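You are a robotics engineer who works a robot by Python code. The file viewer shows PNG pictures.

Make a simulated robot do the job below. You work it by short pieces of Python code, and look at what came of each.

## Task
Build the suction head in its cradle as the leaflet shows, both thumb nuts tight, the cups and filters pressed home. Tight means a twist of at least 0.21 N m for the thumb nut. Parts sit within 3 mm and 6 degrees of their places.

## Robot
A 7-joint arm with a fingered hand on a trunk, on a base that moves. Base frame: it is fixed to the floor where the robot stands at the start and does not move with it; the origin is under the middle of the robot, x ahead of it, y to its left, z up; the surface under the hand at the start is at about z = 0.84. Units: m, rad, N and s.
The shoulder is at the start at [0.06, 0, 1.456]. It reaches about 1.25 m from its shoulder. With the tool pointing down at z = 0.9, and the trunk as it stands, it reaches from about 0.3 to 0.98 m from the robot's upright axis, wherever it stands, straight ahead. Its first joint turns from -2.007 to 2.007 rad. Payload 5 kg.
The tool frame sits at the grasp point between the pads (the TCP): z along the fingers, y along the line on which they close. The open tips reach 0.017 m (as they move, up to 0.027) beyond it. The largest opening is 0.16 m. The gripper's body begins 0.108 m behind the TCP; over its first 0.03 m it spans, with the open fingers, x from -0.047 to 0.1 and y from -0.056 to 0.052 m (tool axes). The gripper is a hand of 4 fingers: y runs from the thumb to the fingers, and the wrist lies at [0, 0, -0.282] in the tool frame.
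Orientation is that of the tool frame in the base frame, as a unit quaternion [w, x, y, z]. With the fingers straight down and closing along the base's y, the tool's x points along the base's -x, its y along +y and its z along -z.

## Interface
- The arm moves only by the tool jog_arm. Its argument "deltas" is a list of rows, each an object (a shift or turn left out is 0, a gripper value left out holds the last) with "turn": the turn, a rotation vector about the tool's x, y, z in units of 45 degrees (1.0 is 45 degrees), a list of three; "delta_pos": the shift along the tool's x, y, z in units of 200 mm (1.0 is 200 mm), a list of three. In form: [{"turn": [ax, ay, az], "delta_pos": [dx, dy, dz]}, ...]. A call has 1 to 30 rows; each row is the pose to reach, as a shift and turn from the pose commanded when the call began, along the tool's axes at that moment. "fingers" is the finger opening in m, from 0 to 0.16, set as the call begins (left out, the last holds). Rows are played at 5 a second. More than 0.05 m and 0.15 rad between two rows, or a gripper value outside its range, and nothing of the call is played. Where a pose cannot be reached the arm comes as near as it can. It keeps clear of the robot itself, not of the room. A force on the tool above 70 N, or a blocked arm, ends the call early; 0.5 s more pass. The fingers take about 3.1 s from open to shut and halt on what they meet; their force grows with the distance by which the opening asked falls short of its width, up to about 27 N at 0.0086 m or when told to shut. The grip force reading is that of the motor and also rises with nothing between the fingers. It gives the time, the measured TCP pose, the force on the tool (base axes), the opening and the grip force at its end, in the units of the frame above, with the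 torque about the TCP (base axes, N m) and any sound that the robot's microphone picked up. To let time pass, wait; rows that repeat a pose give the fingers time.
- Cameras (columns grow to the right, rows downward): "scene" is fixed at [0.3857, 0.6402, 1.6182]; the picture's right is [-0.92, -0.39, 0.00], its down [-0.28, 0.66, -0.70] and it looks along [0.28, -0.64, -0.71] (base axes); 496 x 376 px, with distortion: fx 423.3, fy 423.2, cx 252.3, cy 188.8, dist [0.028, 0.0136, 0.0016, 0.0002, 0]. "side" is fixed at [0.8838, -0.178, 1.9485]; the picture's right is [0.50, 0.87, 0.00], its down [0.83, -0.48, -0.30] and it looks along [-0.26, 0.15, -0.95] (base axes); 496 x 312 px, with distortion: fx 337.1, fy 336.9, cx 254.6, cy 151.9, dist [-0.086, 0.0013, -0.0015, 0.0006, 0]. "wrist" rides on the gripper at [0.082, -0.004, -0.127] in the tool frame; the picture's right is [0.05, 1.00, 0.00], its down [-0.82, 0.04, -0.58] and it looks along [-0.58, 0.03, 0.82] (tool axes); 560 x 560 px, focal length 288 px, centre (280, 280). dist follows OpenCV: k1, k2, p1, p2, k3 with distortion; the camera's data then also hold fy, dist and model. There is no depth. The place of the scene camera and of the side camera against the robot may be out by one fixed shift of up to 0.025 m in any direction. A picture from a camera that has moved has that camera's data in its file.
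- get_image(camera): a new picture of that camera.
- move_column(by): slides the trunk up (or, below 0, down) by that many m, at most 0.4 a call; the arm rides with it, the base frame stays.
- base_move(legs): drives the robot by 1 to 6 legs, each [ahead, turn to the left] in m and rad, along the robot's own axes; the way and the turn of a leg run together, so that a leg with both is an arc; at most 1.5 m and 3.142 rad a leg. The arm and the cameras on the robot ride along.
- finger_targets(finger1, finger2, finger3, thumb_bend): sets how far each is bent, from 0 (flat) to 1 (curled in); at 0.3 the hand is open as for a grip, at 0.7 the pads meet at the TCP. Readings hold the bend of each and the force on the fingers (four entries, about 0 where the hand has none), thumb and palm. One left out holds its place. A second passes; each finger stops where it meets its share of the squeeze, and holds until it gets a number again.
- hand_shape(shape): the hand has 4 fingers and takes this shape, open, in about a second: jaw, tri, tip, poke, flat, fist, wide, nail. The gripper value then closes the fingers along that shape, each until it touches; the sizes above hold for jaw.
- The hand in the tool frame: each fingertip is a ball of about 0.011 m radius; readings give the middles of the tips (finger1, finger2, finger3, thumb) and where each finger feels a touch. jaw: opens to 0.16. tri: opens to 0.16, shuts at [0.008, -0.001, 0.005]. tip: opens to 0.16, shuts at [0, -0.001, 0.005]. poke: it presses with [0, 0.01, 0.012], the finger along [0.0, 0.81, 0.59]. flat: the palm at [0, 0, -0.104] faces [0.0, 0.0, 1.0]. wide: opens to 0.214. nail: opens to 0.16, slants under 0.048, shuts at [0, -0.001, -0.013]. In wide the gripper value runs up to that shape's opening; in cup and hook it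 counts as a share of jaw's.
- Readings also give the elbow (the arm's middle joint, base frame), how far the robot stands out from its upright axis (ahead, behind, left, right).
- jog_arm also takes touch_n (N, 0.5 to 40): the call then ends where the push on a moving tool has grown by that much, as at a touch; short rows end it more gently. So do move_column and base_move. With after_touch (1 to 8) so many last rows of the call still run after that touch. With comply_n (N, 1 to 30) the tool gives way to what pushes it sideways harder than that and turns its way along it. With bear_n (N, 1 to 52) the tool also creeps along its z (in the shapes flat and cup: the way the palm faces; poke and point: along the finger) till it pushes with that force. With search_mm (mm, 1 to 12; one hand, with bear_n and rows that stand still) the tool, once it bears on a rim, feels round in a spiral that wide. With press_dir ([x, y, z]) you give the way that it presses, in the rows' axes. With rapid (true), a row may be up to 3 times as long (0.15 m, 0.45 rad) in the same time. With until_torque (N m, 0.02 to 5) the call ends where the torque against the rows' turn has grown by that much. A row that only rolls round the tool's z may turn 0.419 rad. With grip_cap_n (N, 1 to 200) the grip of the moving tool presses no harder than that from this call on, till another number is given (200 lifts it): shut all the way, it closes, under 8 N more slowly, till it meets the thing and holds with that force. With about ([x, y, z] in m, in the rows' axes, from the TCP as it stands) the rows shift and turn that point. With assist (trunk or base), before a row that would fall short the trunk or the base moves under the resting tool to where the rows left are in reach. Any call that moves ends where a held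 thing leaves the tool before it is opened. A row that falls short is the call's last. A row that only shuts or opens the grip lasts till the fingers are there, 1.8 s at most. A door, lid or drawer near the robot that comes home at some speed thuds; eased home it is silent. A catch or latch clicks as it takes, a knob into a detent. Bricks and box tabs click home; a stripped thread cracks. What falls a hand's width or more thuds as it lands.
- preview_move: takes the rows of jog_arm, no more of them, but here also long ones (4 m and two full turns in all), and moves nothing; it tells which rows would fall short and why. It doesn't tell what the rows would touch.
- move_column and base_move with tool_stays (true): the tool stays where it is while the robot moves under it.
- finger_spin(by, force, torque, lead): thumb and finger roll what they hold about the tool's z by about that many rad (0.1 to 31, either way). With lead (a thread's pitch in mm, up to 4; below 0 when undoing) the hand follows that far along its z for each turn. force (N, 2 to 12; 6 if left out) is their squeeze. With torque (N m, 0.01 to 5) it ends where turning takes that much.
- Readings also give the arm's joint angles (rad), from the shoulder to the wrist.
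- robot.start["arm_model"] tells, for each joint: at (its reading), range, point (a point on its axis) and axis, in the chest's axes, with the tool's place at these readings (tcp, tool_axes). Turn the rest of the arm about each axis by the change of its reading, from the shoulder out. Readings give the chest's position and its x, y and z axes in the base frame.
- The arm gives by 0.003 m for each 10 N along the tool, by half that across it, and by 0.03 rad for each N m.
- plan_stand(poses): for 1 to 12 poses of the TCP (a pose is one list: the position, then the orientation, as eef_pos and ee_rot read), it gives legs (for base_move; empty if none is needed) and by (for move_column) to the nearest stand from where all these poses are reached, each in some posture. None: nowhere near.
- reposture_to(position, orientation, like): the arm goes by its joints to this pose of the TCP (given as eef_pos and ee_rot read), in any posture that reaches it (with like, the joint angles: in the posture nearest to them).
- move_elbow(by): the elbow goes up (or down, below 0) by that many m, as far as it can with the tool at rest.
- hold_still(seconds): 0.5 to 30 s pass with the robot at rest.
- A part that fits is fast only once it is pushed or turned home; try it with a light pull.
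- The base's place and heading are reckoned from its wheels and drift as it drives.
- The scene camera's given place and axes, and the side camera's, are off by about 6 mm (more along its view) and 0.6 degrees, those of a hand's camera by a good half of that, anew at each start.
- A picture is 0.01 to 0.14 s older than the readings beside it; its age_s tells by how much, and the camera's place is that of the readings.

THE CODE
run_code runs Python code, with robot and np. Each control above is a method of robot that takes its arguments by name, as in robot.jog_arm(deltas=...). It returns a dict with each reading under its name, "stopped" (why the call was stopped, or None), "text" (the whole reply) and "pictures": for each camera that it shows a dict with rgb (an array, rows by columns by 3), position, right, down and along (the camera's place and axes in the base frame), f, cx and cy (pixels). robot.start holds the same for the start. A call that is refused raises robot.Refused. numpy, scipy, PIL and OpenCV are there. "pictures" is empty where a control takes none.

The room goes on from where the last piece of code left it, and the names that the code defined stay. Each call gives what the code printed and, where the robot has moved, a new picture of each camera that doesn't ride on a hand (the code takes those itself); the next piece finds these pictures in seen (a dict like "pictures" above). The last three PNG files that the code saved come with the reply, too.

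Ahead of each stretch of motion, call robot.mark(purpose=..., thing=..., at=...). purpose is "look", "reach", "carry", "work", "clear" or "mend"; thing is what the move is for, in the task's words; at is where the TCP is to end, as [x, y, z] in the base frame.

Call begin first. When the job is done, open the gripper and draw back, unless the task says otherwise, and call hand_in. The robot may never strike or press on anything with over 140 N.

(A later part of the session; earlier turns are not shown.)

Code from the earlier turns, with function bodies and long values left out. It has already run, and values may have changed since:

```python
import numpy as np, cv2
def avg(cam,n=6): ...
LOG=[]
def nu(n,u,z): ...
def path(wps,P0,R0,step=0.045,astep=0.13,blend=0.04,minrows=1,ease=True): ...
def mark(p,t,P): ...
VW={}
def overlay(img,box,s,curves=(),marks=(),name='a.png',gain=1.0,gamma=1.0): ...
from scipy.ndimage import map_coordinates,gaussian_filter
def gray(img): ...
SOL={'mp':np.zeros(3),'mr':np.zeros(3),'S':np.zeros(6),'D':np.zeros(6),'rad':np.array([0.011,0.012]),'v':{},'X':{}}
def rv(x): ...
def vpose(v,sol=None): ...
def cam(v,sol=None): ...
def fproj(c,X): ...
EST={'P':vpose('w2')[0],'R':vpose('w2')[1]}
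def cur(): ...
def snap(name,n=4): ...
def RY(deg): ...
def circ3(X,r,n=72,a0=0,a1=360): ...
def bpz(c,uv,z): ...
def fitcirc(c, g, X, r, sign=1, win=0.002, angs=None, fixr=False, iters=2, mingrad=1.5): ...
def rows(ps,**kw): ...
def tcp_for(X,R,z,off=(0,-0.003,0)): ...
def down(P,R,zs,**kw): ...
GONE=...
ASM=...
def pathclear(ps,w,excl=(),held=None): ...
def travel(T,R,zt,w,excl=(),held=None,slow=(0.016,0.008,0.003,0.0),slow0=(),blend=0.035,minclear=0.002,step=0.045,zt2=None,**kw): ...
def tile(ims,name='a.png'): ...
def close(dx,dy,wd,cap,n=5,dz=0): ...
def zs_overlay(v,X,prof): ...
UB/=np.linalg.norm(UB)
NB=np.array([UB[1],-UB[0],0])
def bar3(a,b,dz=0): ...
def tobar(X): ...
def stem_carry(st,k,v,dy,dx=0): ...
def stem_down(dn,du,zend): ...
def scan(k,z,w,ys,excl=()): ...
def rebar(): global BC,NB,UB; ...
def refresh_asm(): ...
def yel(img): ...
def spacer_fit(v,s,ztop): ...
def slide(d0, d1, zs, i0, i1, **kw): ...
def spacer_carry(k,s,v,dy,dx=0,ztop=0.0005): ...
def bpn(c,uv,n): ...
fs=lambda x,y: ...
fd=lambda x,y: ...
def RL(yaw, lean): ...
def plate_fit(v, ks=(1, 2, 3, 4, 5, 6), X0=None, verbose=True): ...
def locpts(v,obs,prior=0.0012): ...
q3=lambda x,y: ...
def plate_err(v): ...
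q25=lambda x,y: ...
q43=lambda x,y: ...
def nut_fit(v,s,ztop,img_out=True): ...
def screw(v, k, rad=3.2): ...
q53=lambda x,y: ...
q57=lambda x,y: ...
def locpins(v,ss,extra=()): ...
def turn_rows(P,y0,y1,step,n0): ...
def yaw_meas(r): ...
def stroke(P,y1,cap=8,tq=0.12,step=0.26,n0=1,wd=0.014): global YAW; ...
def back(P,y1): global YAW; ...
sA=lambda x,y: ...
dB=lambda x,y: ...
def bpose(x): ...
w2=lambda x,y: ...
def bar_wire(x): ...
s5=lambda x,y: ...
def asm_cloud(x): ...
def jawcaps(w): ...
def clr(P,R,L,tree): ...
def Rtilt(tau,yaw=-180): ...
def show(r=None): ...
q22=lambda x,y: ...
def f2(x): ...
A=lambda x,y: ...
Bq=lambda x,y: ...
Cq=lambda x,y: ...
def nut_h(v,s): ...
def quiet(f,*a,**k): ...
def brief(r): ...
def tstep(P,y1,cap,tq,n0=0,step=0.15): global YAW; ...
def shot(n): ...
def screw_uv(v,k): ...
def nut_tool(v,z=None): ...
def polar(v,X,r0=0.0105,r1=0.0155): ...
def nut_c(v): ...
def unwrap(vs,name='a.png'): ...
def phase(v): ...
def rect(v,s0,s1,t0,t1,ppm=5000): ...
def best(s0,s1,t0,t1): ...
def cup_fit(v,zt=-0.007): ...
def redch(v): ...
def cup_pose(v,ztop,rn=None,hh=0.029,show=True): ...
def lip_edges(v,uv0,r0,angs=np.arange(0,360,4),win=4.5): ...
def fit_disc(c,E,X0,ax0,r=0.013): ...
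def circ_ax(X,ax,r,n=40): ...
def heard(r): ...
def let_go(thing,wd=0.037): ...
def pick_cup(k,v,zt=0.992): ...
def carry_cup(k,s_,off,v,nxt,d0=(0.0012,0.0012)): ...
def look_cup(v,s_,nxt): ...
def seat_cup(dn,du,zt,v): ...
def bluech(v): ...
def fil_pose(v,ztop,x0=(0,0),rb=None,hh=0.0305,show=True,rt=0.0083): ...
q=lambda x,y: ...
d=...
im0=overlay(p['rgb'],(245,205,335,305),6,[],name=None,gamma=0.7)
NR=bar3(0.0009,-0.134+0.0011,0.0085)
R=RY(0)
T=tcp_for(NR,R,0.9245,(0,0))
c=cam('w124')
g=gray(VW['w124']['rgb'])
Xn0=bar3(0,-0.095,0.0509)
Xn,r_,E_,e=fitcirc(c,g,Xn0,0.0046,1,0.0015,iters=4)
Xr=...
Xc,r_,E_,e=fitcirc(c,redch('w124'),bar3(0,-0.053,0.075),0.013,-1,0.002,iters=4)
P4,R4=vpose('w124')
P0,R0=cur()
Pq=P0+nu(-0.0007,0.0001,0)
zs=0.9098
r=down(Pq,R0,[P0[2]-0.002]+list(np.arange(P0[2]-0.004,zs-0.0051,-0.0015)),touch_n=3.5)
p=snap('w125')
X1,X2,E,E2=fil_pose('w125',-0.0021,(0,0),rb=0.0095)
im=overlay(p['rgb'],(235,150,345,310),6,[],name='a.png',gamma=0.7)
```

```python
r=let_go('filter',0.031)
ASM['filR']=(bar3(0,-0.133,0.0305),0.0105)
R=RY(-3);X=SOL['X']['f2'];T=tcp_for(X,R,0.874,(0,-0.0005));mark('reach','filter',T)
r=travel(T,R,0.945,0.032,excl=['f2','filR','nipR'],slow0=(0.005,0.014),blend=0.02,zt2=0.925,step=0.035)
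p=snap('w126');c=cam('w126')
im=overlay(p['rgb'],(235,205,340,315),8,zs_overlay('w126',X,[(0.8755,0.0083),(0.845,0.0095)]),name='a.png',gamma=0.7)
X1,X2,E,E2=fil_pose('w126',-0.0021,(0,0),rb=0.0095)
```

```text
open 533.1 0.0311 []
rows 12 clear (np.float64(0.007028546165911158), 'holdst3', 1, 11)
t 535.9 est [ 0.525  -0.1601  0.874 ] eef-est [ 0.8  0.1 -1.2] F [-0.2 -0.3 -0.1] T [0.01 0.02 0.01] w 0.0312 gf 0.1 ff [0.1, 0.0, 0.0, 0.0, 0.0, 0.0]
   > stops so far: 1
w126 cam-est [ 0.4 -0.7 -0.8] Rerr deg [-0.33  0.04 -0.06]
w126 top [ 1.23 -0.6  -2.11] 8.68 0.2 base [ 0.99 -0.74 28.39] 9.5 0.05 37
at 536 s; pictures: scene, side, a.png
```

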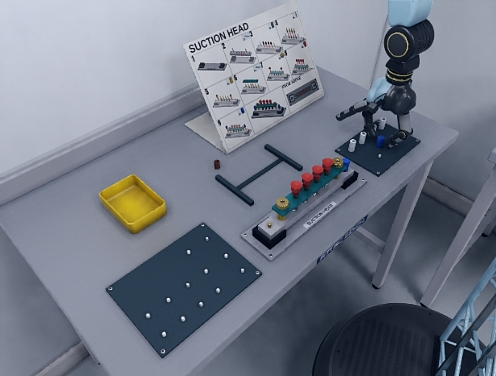

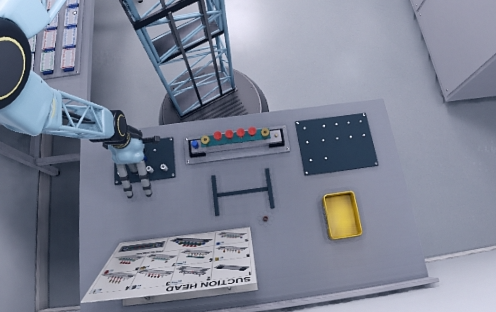

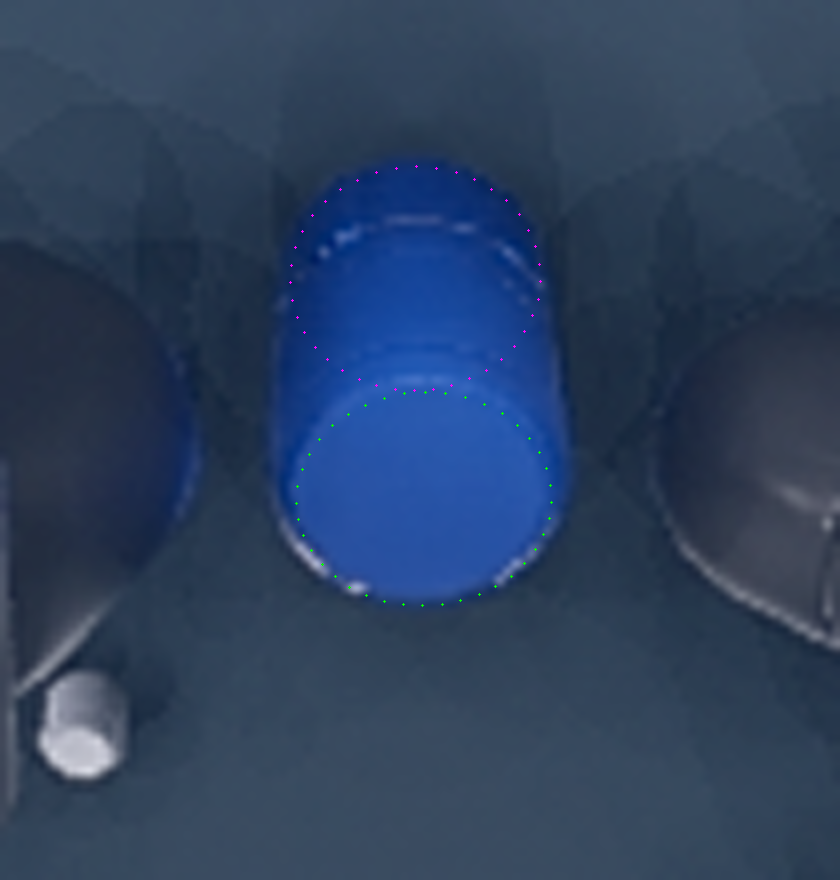

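```python
r=close(0.001,-0.0001,0.007,13,n=4);GONE.add('f2')
assert r['gripper_force']>6 and r['gripper_width']>0.011
NL=bar3(0.0007,0.134+0.0011,0.0085);R=RY(0);T=tcp_for(NL,R,0.9245,(0,-0.0006))
mark('carry','filter',T)
P0,R0=cur()
pre_=[(P0+[0,0,d],R0) for d in (0.003,0.009,0.02)]
wps=[(np.r_[P0[:2],0.935],R0),(np.r_[bar3(0,-0.11)[:2],1.004],R),(np.r_[T[:2],1.004],R),(T+[0,0,0.014],R)]
ps=pre_+path(wps,pre_[-1][0],R0,0.04,0.13,0.03,ease=False)+[(T+[0,0,d],R) for d in (0.006,0.002,0)]
cl=pathclear(ps,0.018,['nipL'],(0.0105,0.029));print(len(ps),cl);assert cl[0]>0.007
r=rows(ps)
p=snap('w127');X1,X2,E,E2=fil_pose('w127',-0.0025,(0,0),rb=0.0095);c=cam('w127')
im=overlay(p['rgb'],(245,185,335,305),8,[(fproj(c,E2),1),fproj(c,circ3(np.r_[X2[:2],0.8814],.004,24)),(fproj(c,circ3(np.r_[X2[:2],0.889],.0035,24)),2)],name='a.png',gamma=0.7)
im=overlay(p['rgb'],(190,80,390,360),3,[fproj(c,bar_wire(np.array([0.0007,0.0011,0,0,0,0])))],marks=[fproj(c,X)[0] for k,X in SOL['X'].items() if k.startswith(('cr_','tA'))],name='b.png',gamma=0.8)
```

```text
t 537.2 est [ 0.5249 -0.1591  0.874 ] eef-est [2.3 1.  1.4] F [ 0.3 -0.6 -0.4] T [-0.04  0.01  0.03] w 0.0183 gf 13.0 ff [0.0, 10.3, 0.0, 0.1, 10.3, 0.1]
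   > mean force: [-0.27, 0.14, -0.22]
   > touch: [-, [0.0004, 0.0101, 0.0051], -, [0.0001, -0.0106, 0.0037]]
   > stops so far: 1
20 (np.float64(0.007247019070123524), 'holdst2', 1, 0)
t 541.6 est [0.5167 0.2935 0.9245] eef-est [ 0.   0.6 -0.8] F [ 0.8 -0.3  0.1] T [-0.03 -0.   -0.02] w 0.0182 gf 13.2 ff [0.0, 10.2, 0.0, 0.0, 10.2, 0.0]
   > touch: [-, [-0.0004, 0.0097, 0.0049], -, [-0.0003, -0.0093, 0.0034]]
   > stops so far: 1
w127 cam-est [ 0.4  0.  -0.7] Rerr deg [-0.18 -0.18  0.12]
w127 top [ 0.37  0.24 -2.5 ] 8.28 0.24 base [-0.61 -0.5  28.  ] 9.5 0.05 37
at 542 s; pictures: scene, side, a.png, b.png
```

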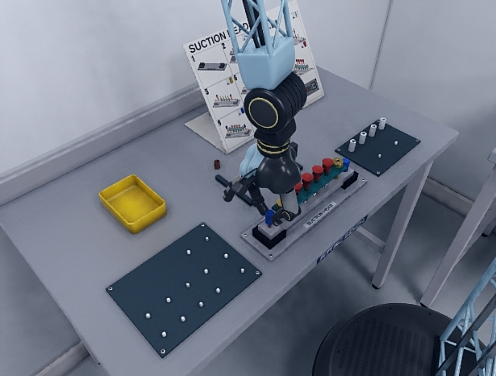

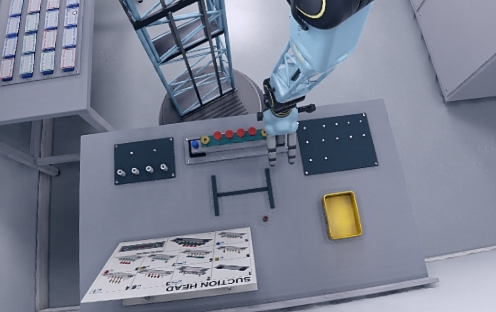

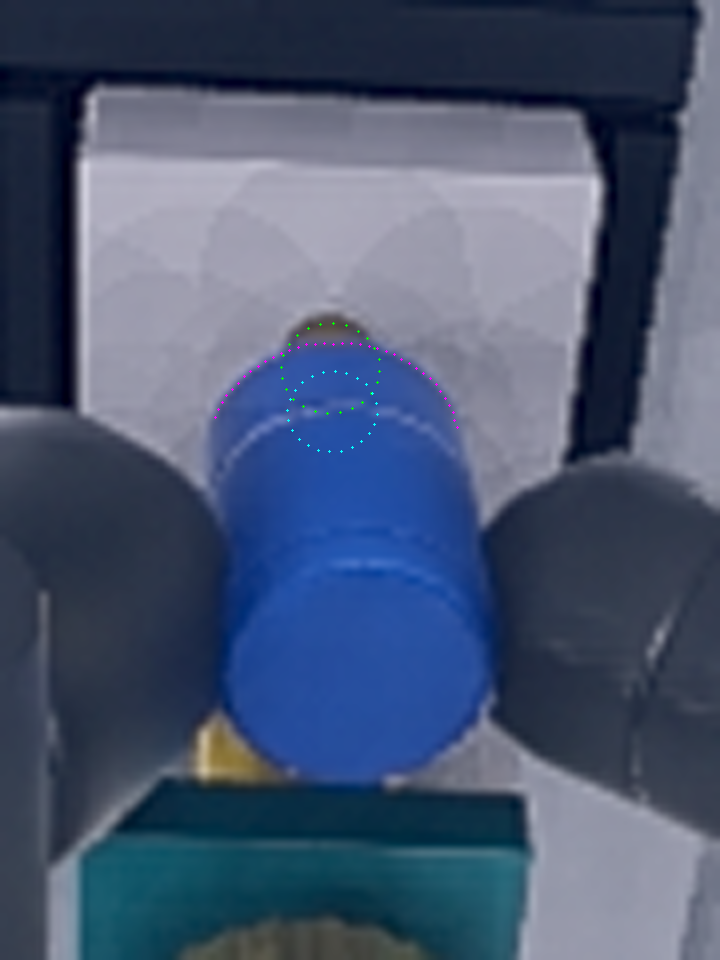

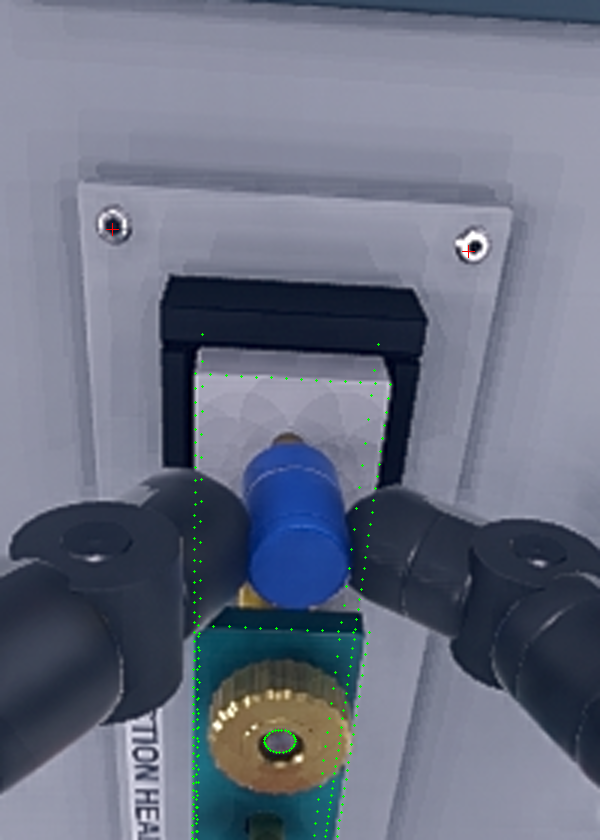

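```python
P0,R0=cur();Pq=P0+nu(-0.0005,0.0008,0);zs=0.9094
mark('carry','filter',np.r_[Pq[:2],zs])
r=down(Pq,R0,[P0[2]-0.002]+list(np.arange(P0[2]-0.004,zs-0.0051,-0.0015)),touch_n=3.5)
print('seat z expected',zs,'got',r['eef_pos'][2],heard(r))
p=snap('w128');X1,X2,E,E2=fil_pose('w128',-0.0025,(0,0),rb=0.0095);print(np.round(tobar(X2)*1e3,1))
im=overlay(p['rgb'],(235,170,345,320),6,[],name='a.png',gamma=0.7)
```

```text
t 544.6 est [0.5157 0.2959 0.9089] eef-est [0. 0. 0.] F [0.8 0.4 1.1] T [ 0.   -0.03 -0.03] w 0.017 gf 12.8 ff [0.0, 9.9, 0.1, 0.0, 9.8, 0.1]
   > touch: [-, [0.0, 0.0091, 0.0039], -, [-0.0008, -0.0101, 0.0035]]
   > heard: snap
   > stops so far: 1
   > stopped in row 12: the force on the tool changed by as much as was asked; the commanded pose now lies on the row's line, as far along as the tool got
seat z expected 0.9094 got 0.9089 ['heard: snap']
w128 cam-est [ 0.2  0.8 -0.5] Rerr deg [-0.22 -0.29 -0.03]
w128 top [ 0.02 -0.17 -2.5 ] 8.23 0.11 base [-1.05 -0.41 28.  ] 9.5 0.05 37
[  0.5 134.7  -0.5]
at 545 s; pictures: scene, side, a.png
```

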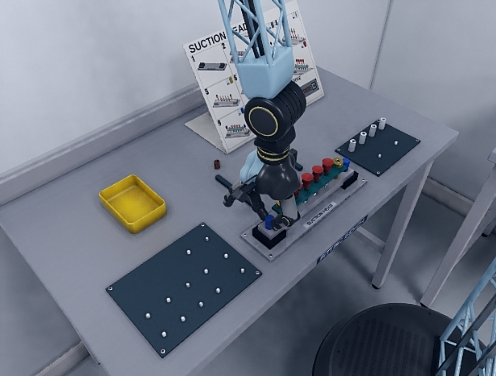

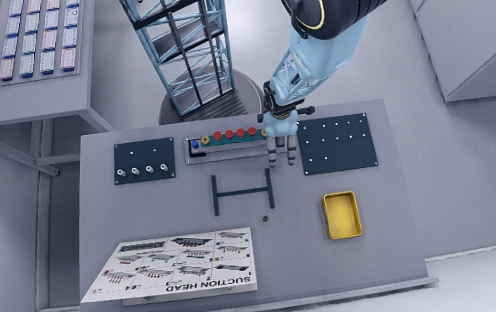

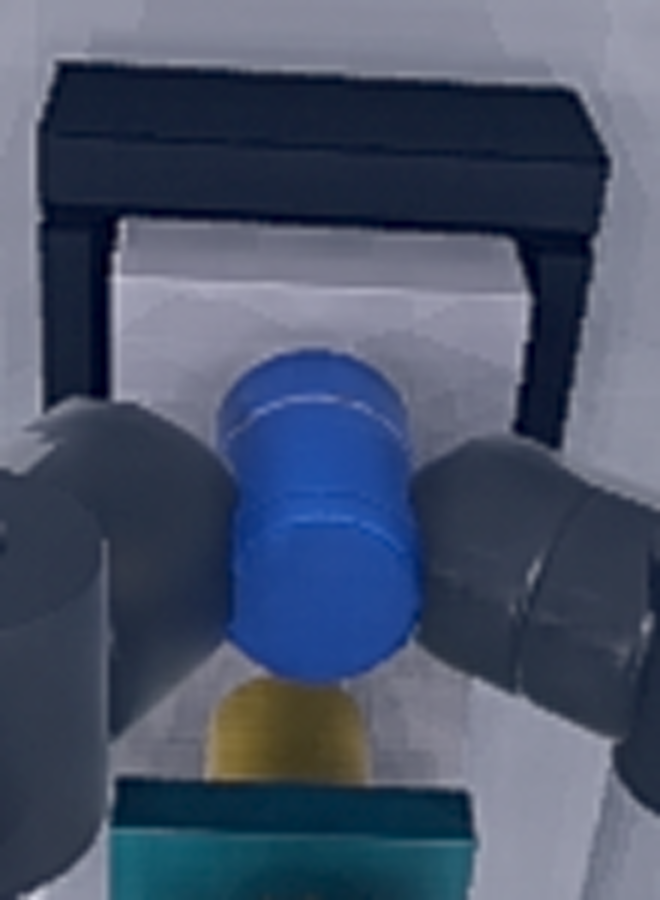

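```python
r=let_go('filter',0.034)
P0,R0=cur();T=P0+nu(0,0.03,0.17)
mark('clear','suction head',T)
ps=[(P0+[0,0,d],R0) for d in (0.005,0.014)]+path([(P0+[0,0,0.08],R0),(T,R0)],P0+[0,0,0.014],R0,step=0.028,blend=0.03)
r=rows(ps,fingers=0.13);print(heard(r))
p=snap('w129',8);c=cam('w129')
im=overlay(p['rgb'],(200,130,380,440),4,[],name='a.png',gamma=0.8)
sc=avg('scene',12);sd=avg('side',12)
overlay(sc['rgb'],(235,140,375,265),8,[],name='b.png',gamma=0.8)
overlay(sd['rgb'],(175,110,305,175),9,[],name='c.png',gamma=0.8)
print([(L_['t'],l) for L_ in LOG for l in L_['text'].split('\n') if l.startswith('heard')])
```

```text
open 546.4 0.0343 []
t 548.9 est [0.5162 0.3243 1.0789] eef-est [-0.5  1.3 -2.2] F [ 0.2  0.1 -0.4] T [ 0.    0.02 -0.01] w 0.1293 gf 0.1 ff [0.0, 0.0, 0.0, 0.0, 0.0, 0.0]
   > stops so far: 1
[]
w129 cam-est [ 0.3  0.3 -0.8] Rerr deg [-0.31 -0.21  0.01]
[(468.7, 'heard: snap'), (469.9, 'heard: pop'), (478.8, 'heard: snap'), (492.1, 'heard: snap'), (505.7, 'heard: snap'), (519.2, 'heard: snap'), (531.5, 'heard: snap'), (544.6, 'heard: snap')]
at 549 s; pictures: scene, side, a.png, b.png, c.png
```

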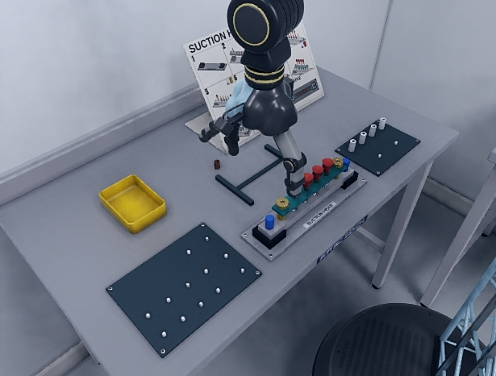

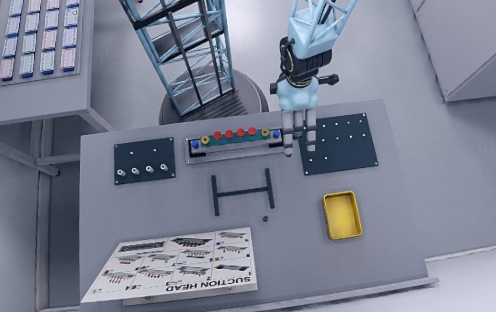

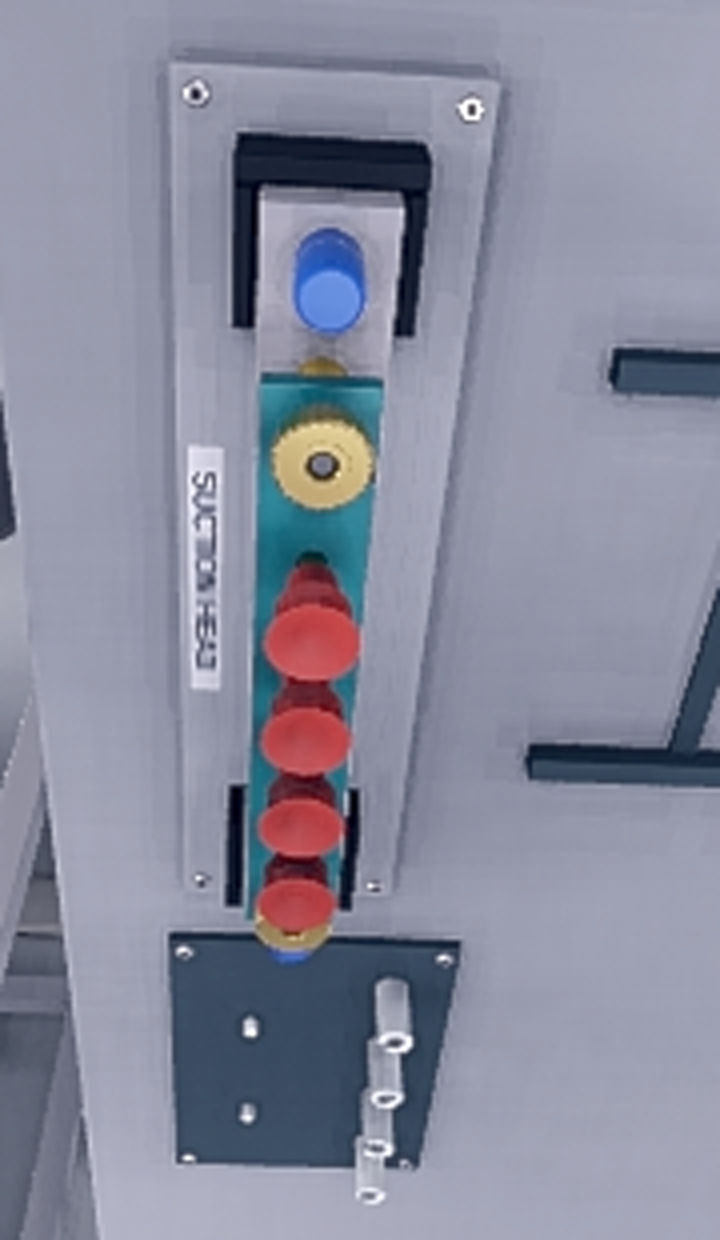

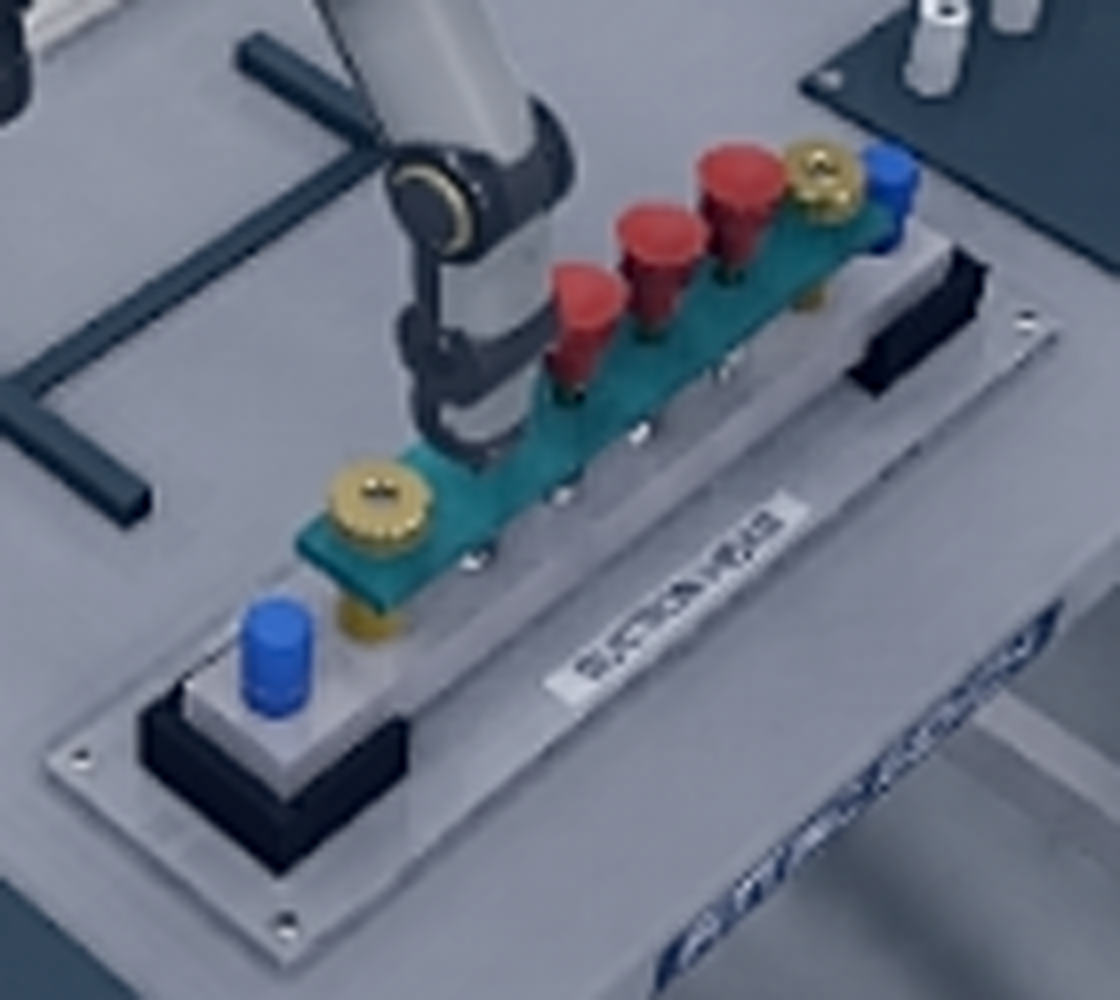

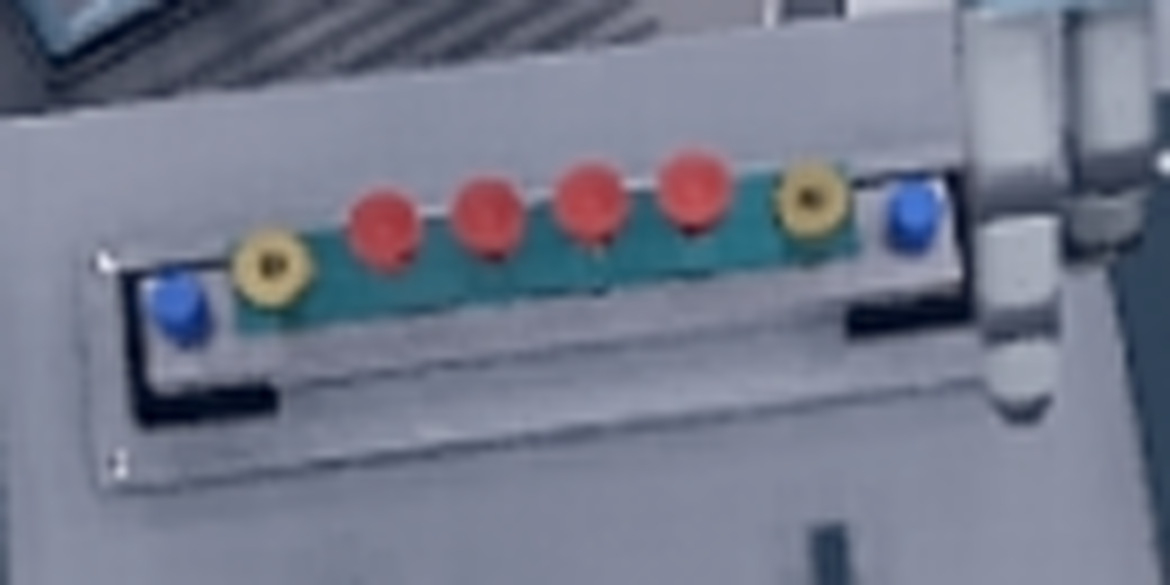

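```python
q=lambda x,y:np.array([(x+.5)/4-.5+200,(y+.5)/4-.5+130])
XX=SOL['X']
locpts('w129',[(XX['cr_b'],q(196,92),.3),(XX['cr_a'],q(471,109),.3),(XX['cr_c'],q(201,880),.3),(XX['cr_d'],q(374,886),.3),(XX['tB2'],q(184,952),.3),(XX['tB1'],q(444,960),.3),(XX['tB4'],q(406,1164),.4)],prior=0.003)
c=cam('w129');CC=np.mean([XX[k] for k in('cr_a','cr_b','cr_c','cr_d')],0)
rel=lambda X:np.round([(X-CC)@NB*1e3,(X-CC)@UB*1e3],1)
for s_ in (0.054,0.018,-0.018,-0.054):
    X,r_,E_,e=fitcirc(c,VW['w129']['rgb'][...,0].astype(np.float32)+VW['w129']['rgb'][...,1],bar3(0,s_+0.001,0.075),0.013,0,0.002,iters=3);print('cup',s_,rel(X),round(r_*1e3,1),round(e,2))
print('nut L',rel(bpz(c,q(323,464),0.9323)[0]),'filter L top',rel(bpz(c,q(329,300),0.9117)[0]))
print('bar end corners',rel(bpz(c,q(259,199),0.8814)[0]),rel(bpz(c,q(405,208),0.8814)[0]))
s0=robot.start['pictures']['side']['rgb'];s1=sd['rgb']
tile([overlay(s0,(75,90,400,310),2,[],name=None),overlay(s1,(75,90,400,310),2,[],name=None)],'a.png')
```

```text
locpts w129 [-0.32 -0.54 -1.43] [-0.9  0.  -2.2 -0.1  0.7  0.4  1.1  0.6  0.5 -0.3  0.5 -0.6  0.4 -0. ]
cup 0.054 [-0.1 54.4] 13.2 0.13
cup 0.018 [-0.1 18. ] 13.4 0.14
cup -0.018 [ -0.1 -18.2] 13.4 0.13
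cup -0.054 [ -0.1 -54.1] 13.2 0.18
nut L [ 0.7 96.6] filter L top [  0.3 134.3]
bar end corners [-19.7 150.5] [ 20.8 150.2]
at 549 s; pictures: a.png
```

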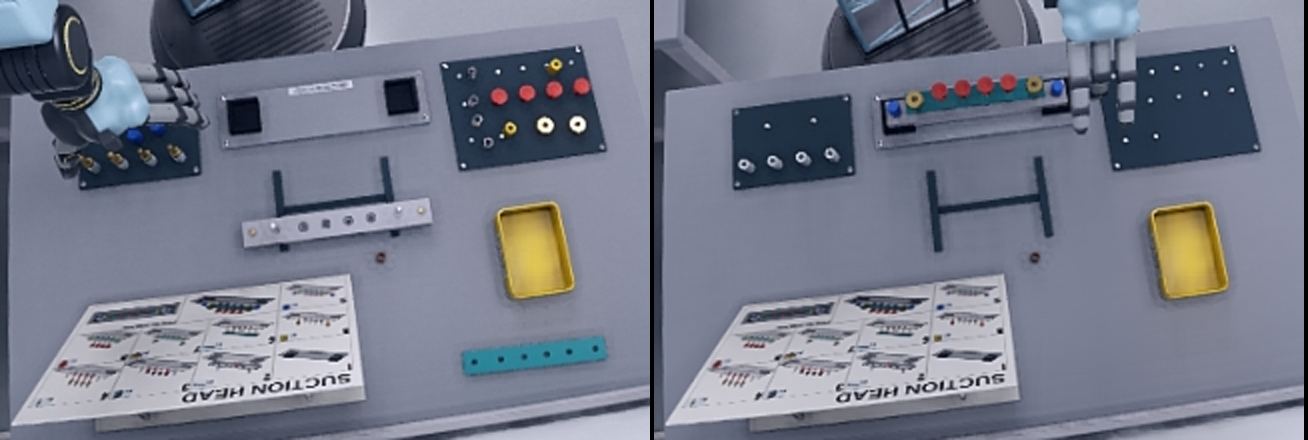

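Request:
hand_in()

```text
Handed in.
```

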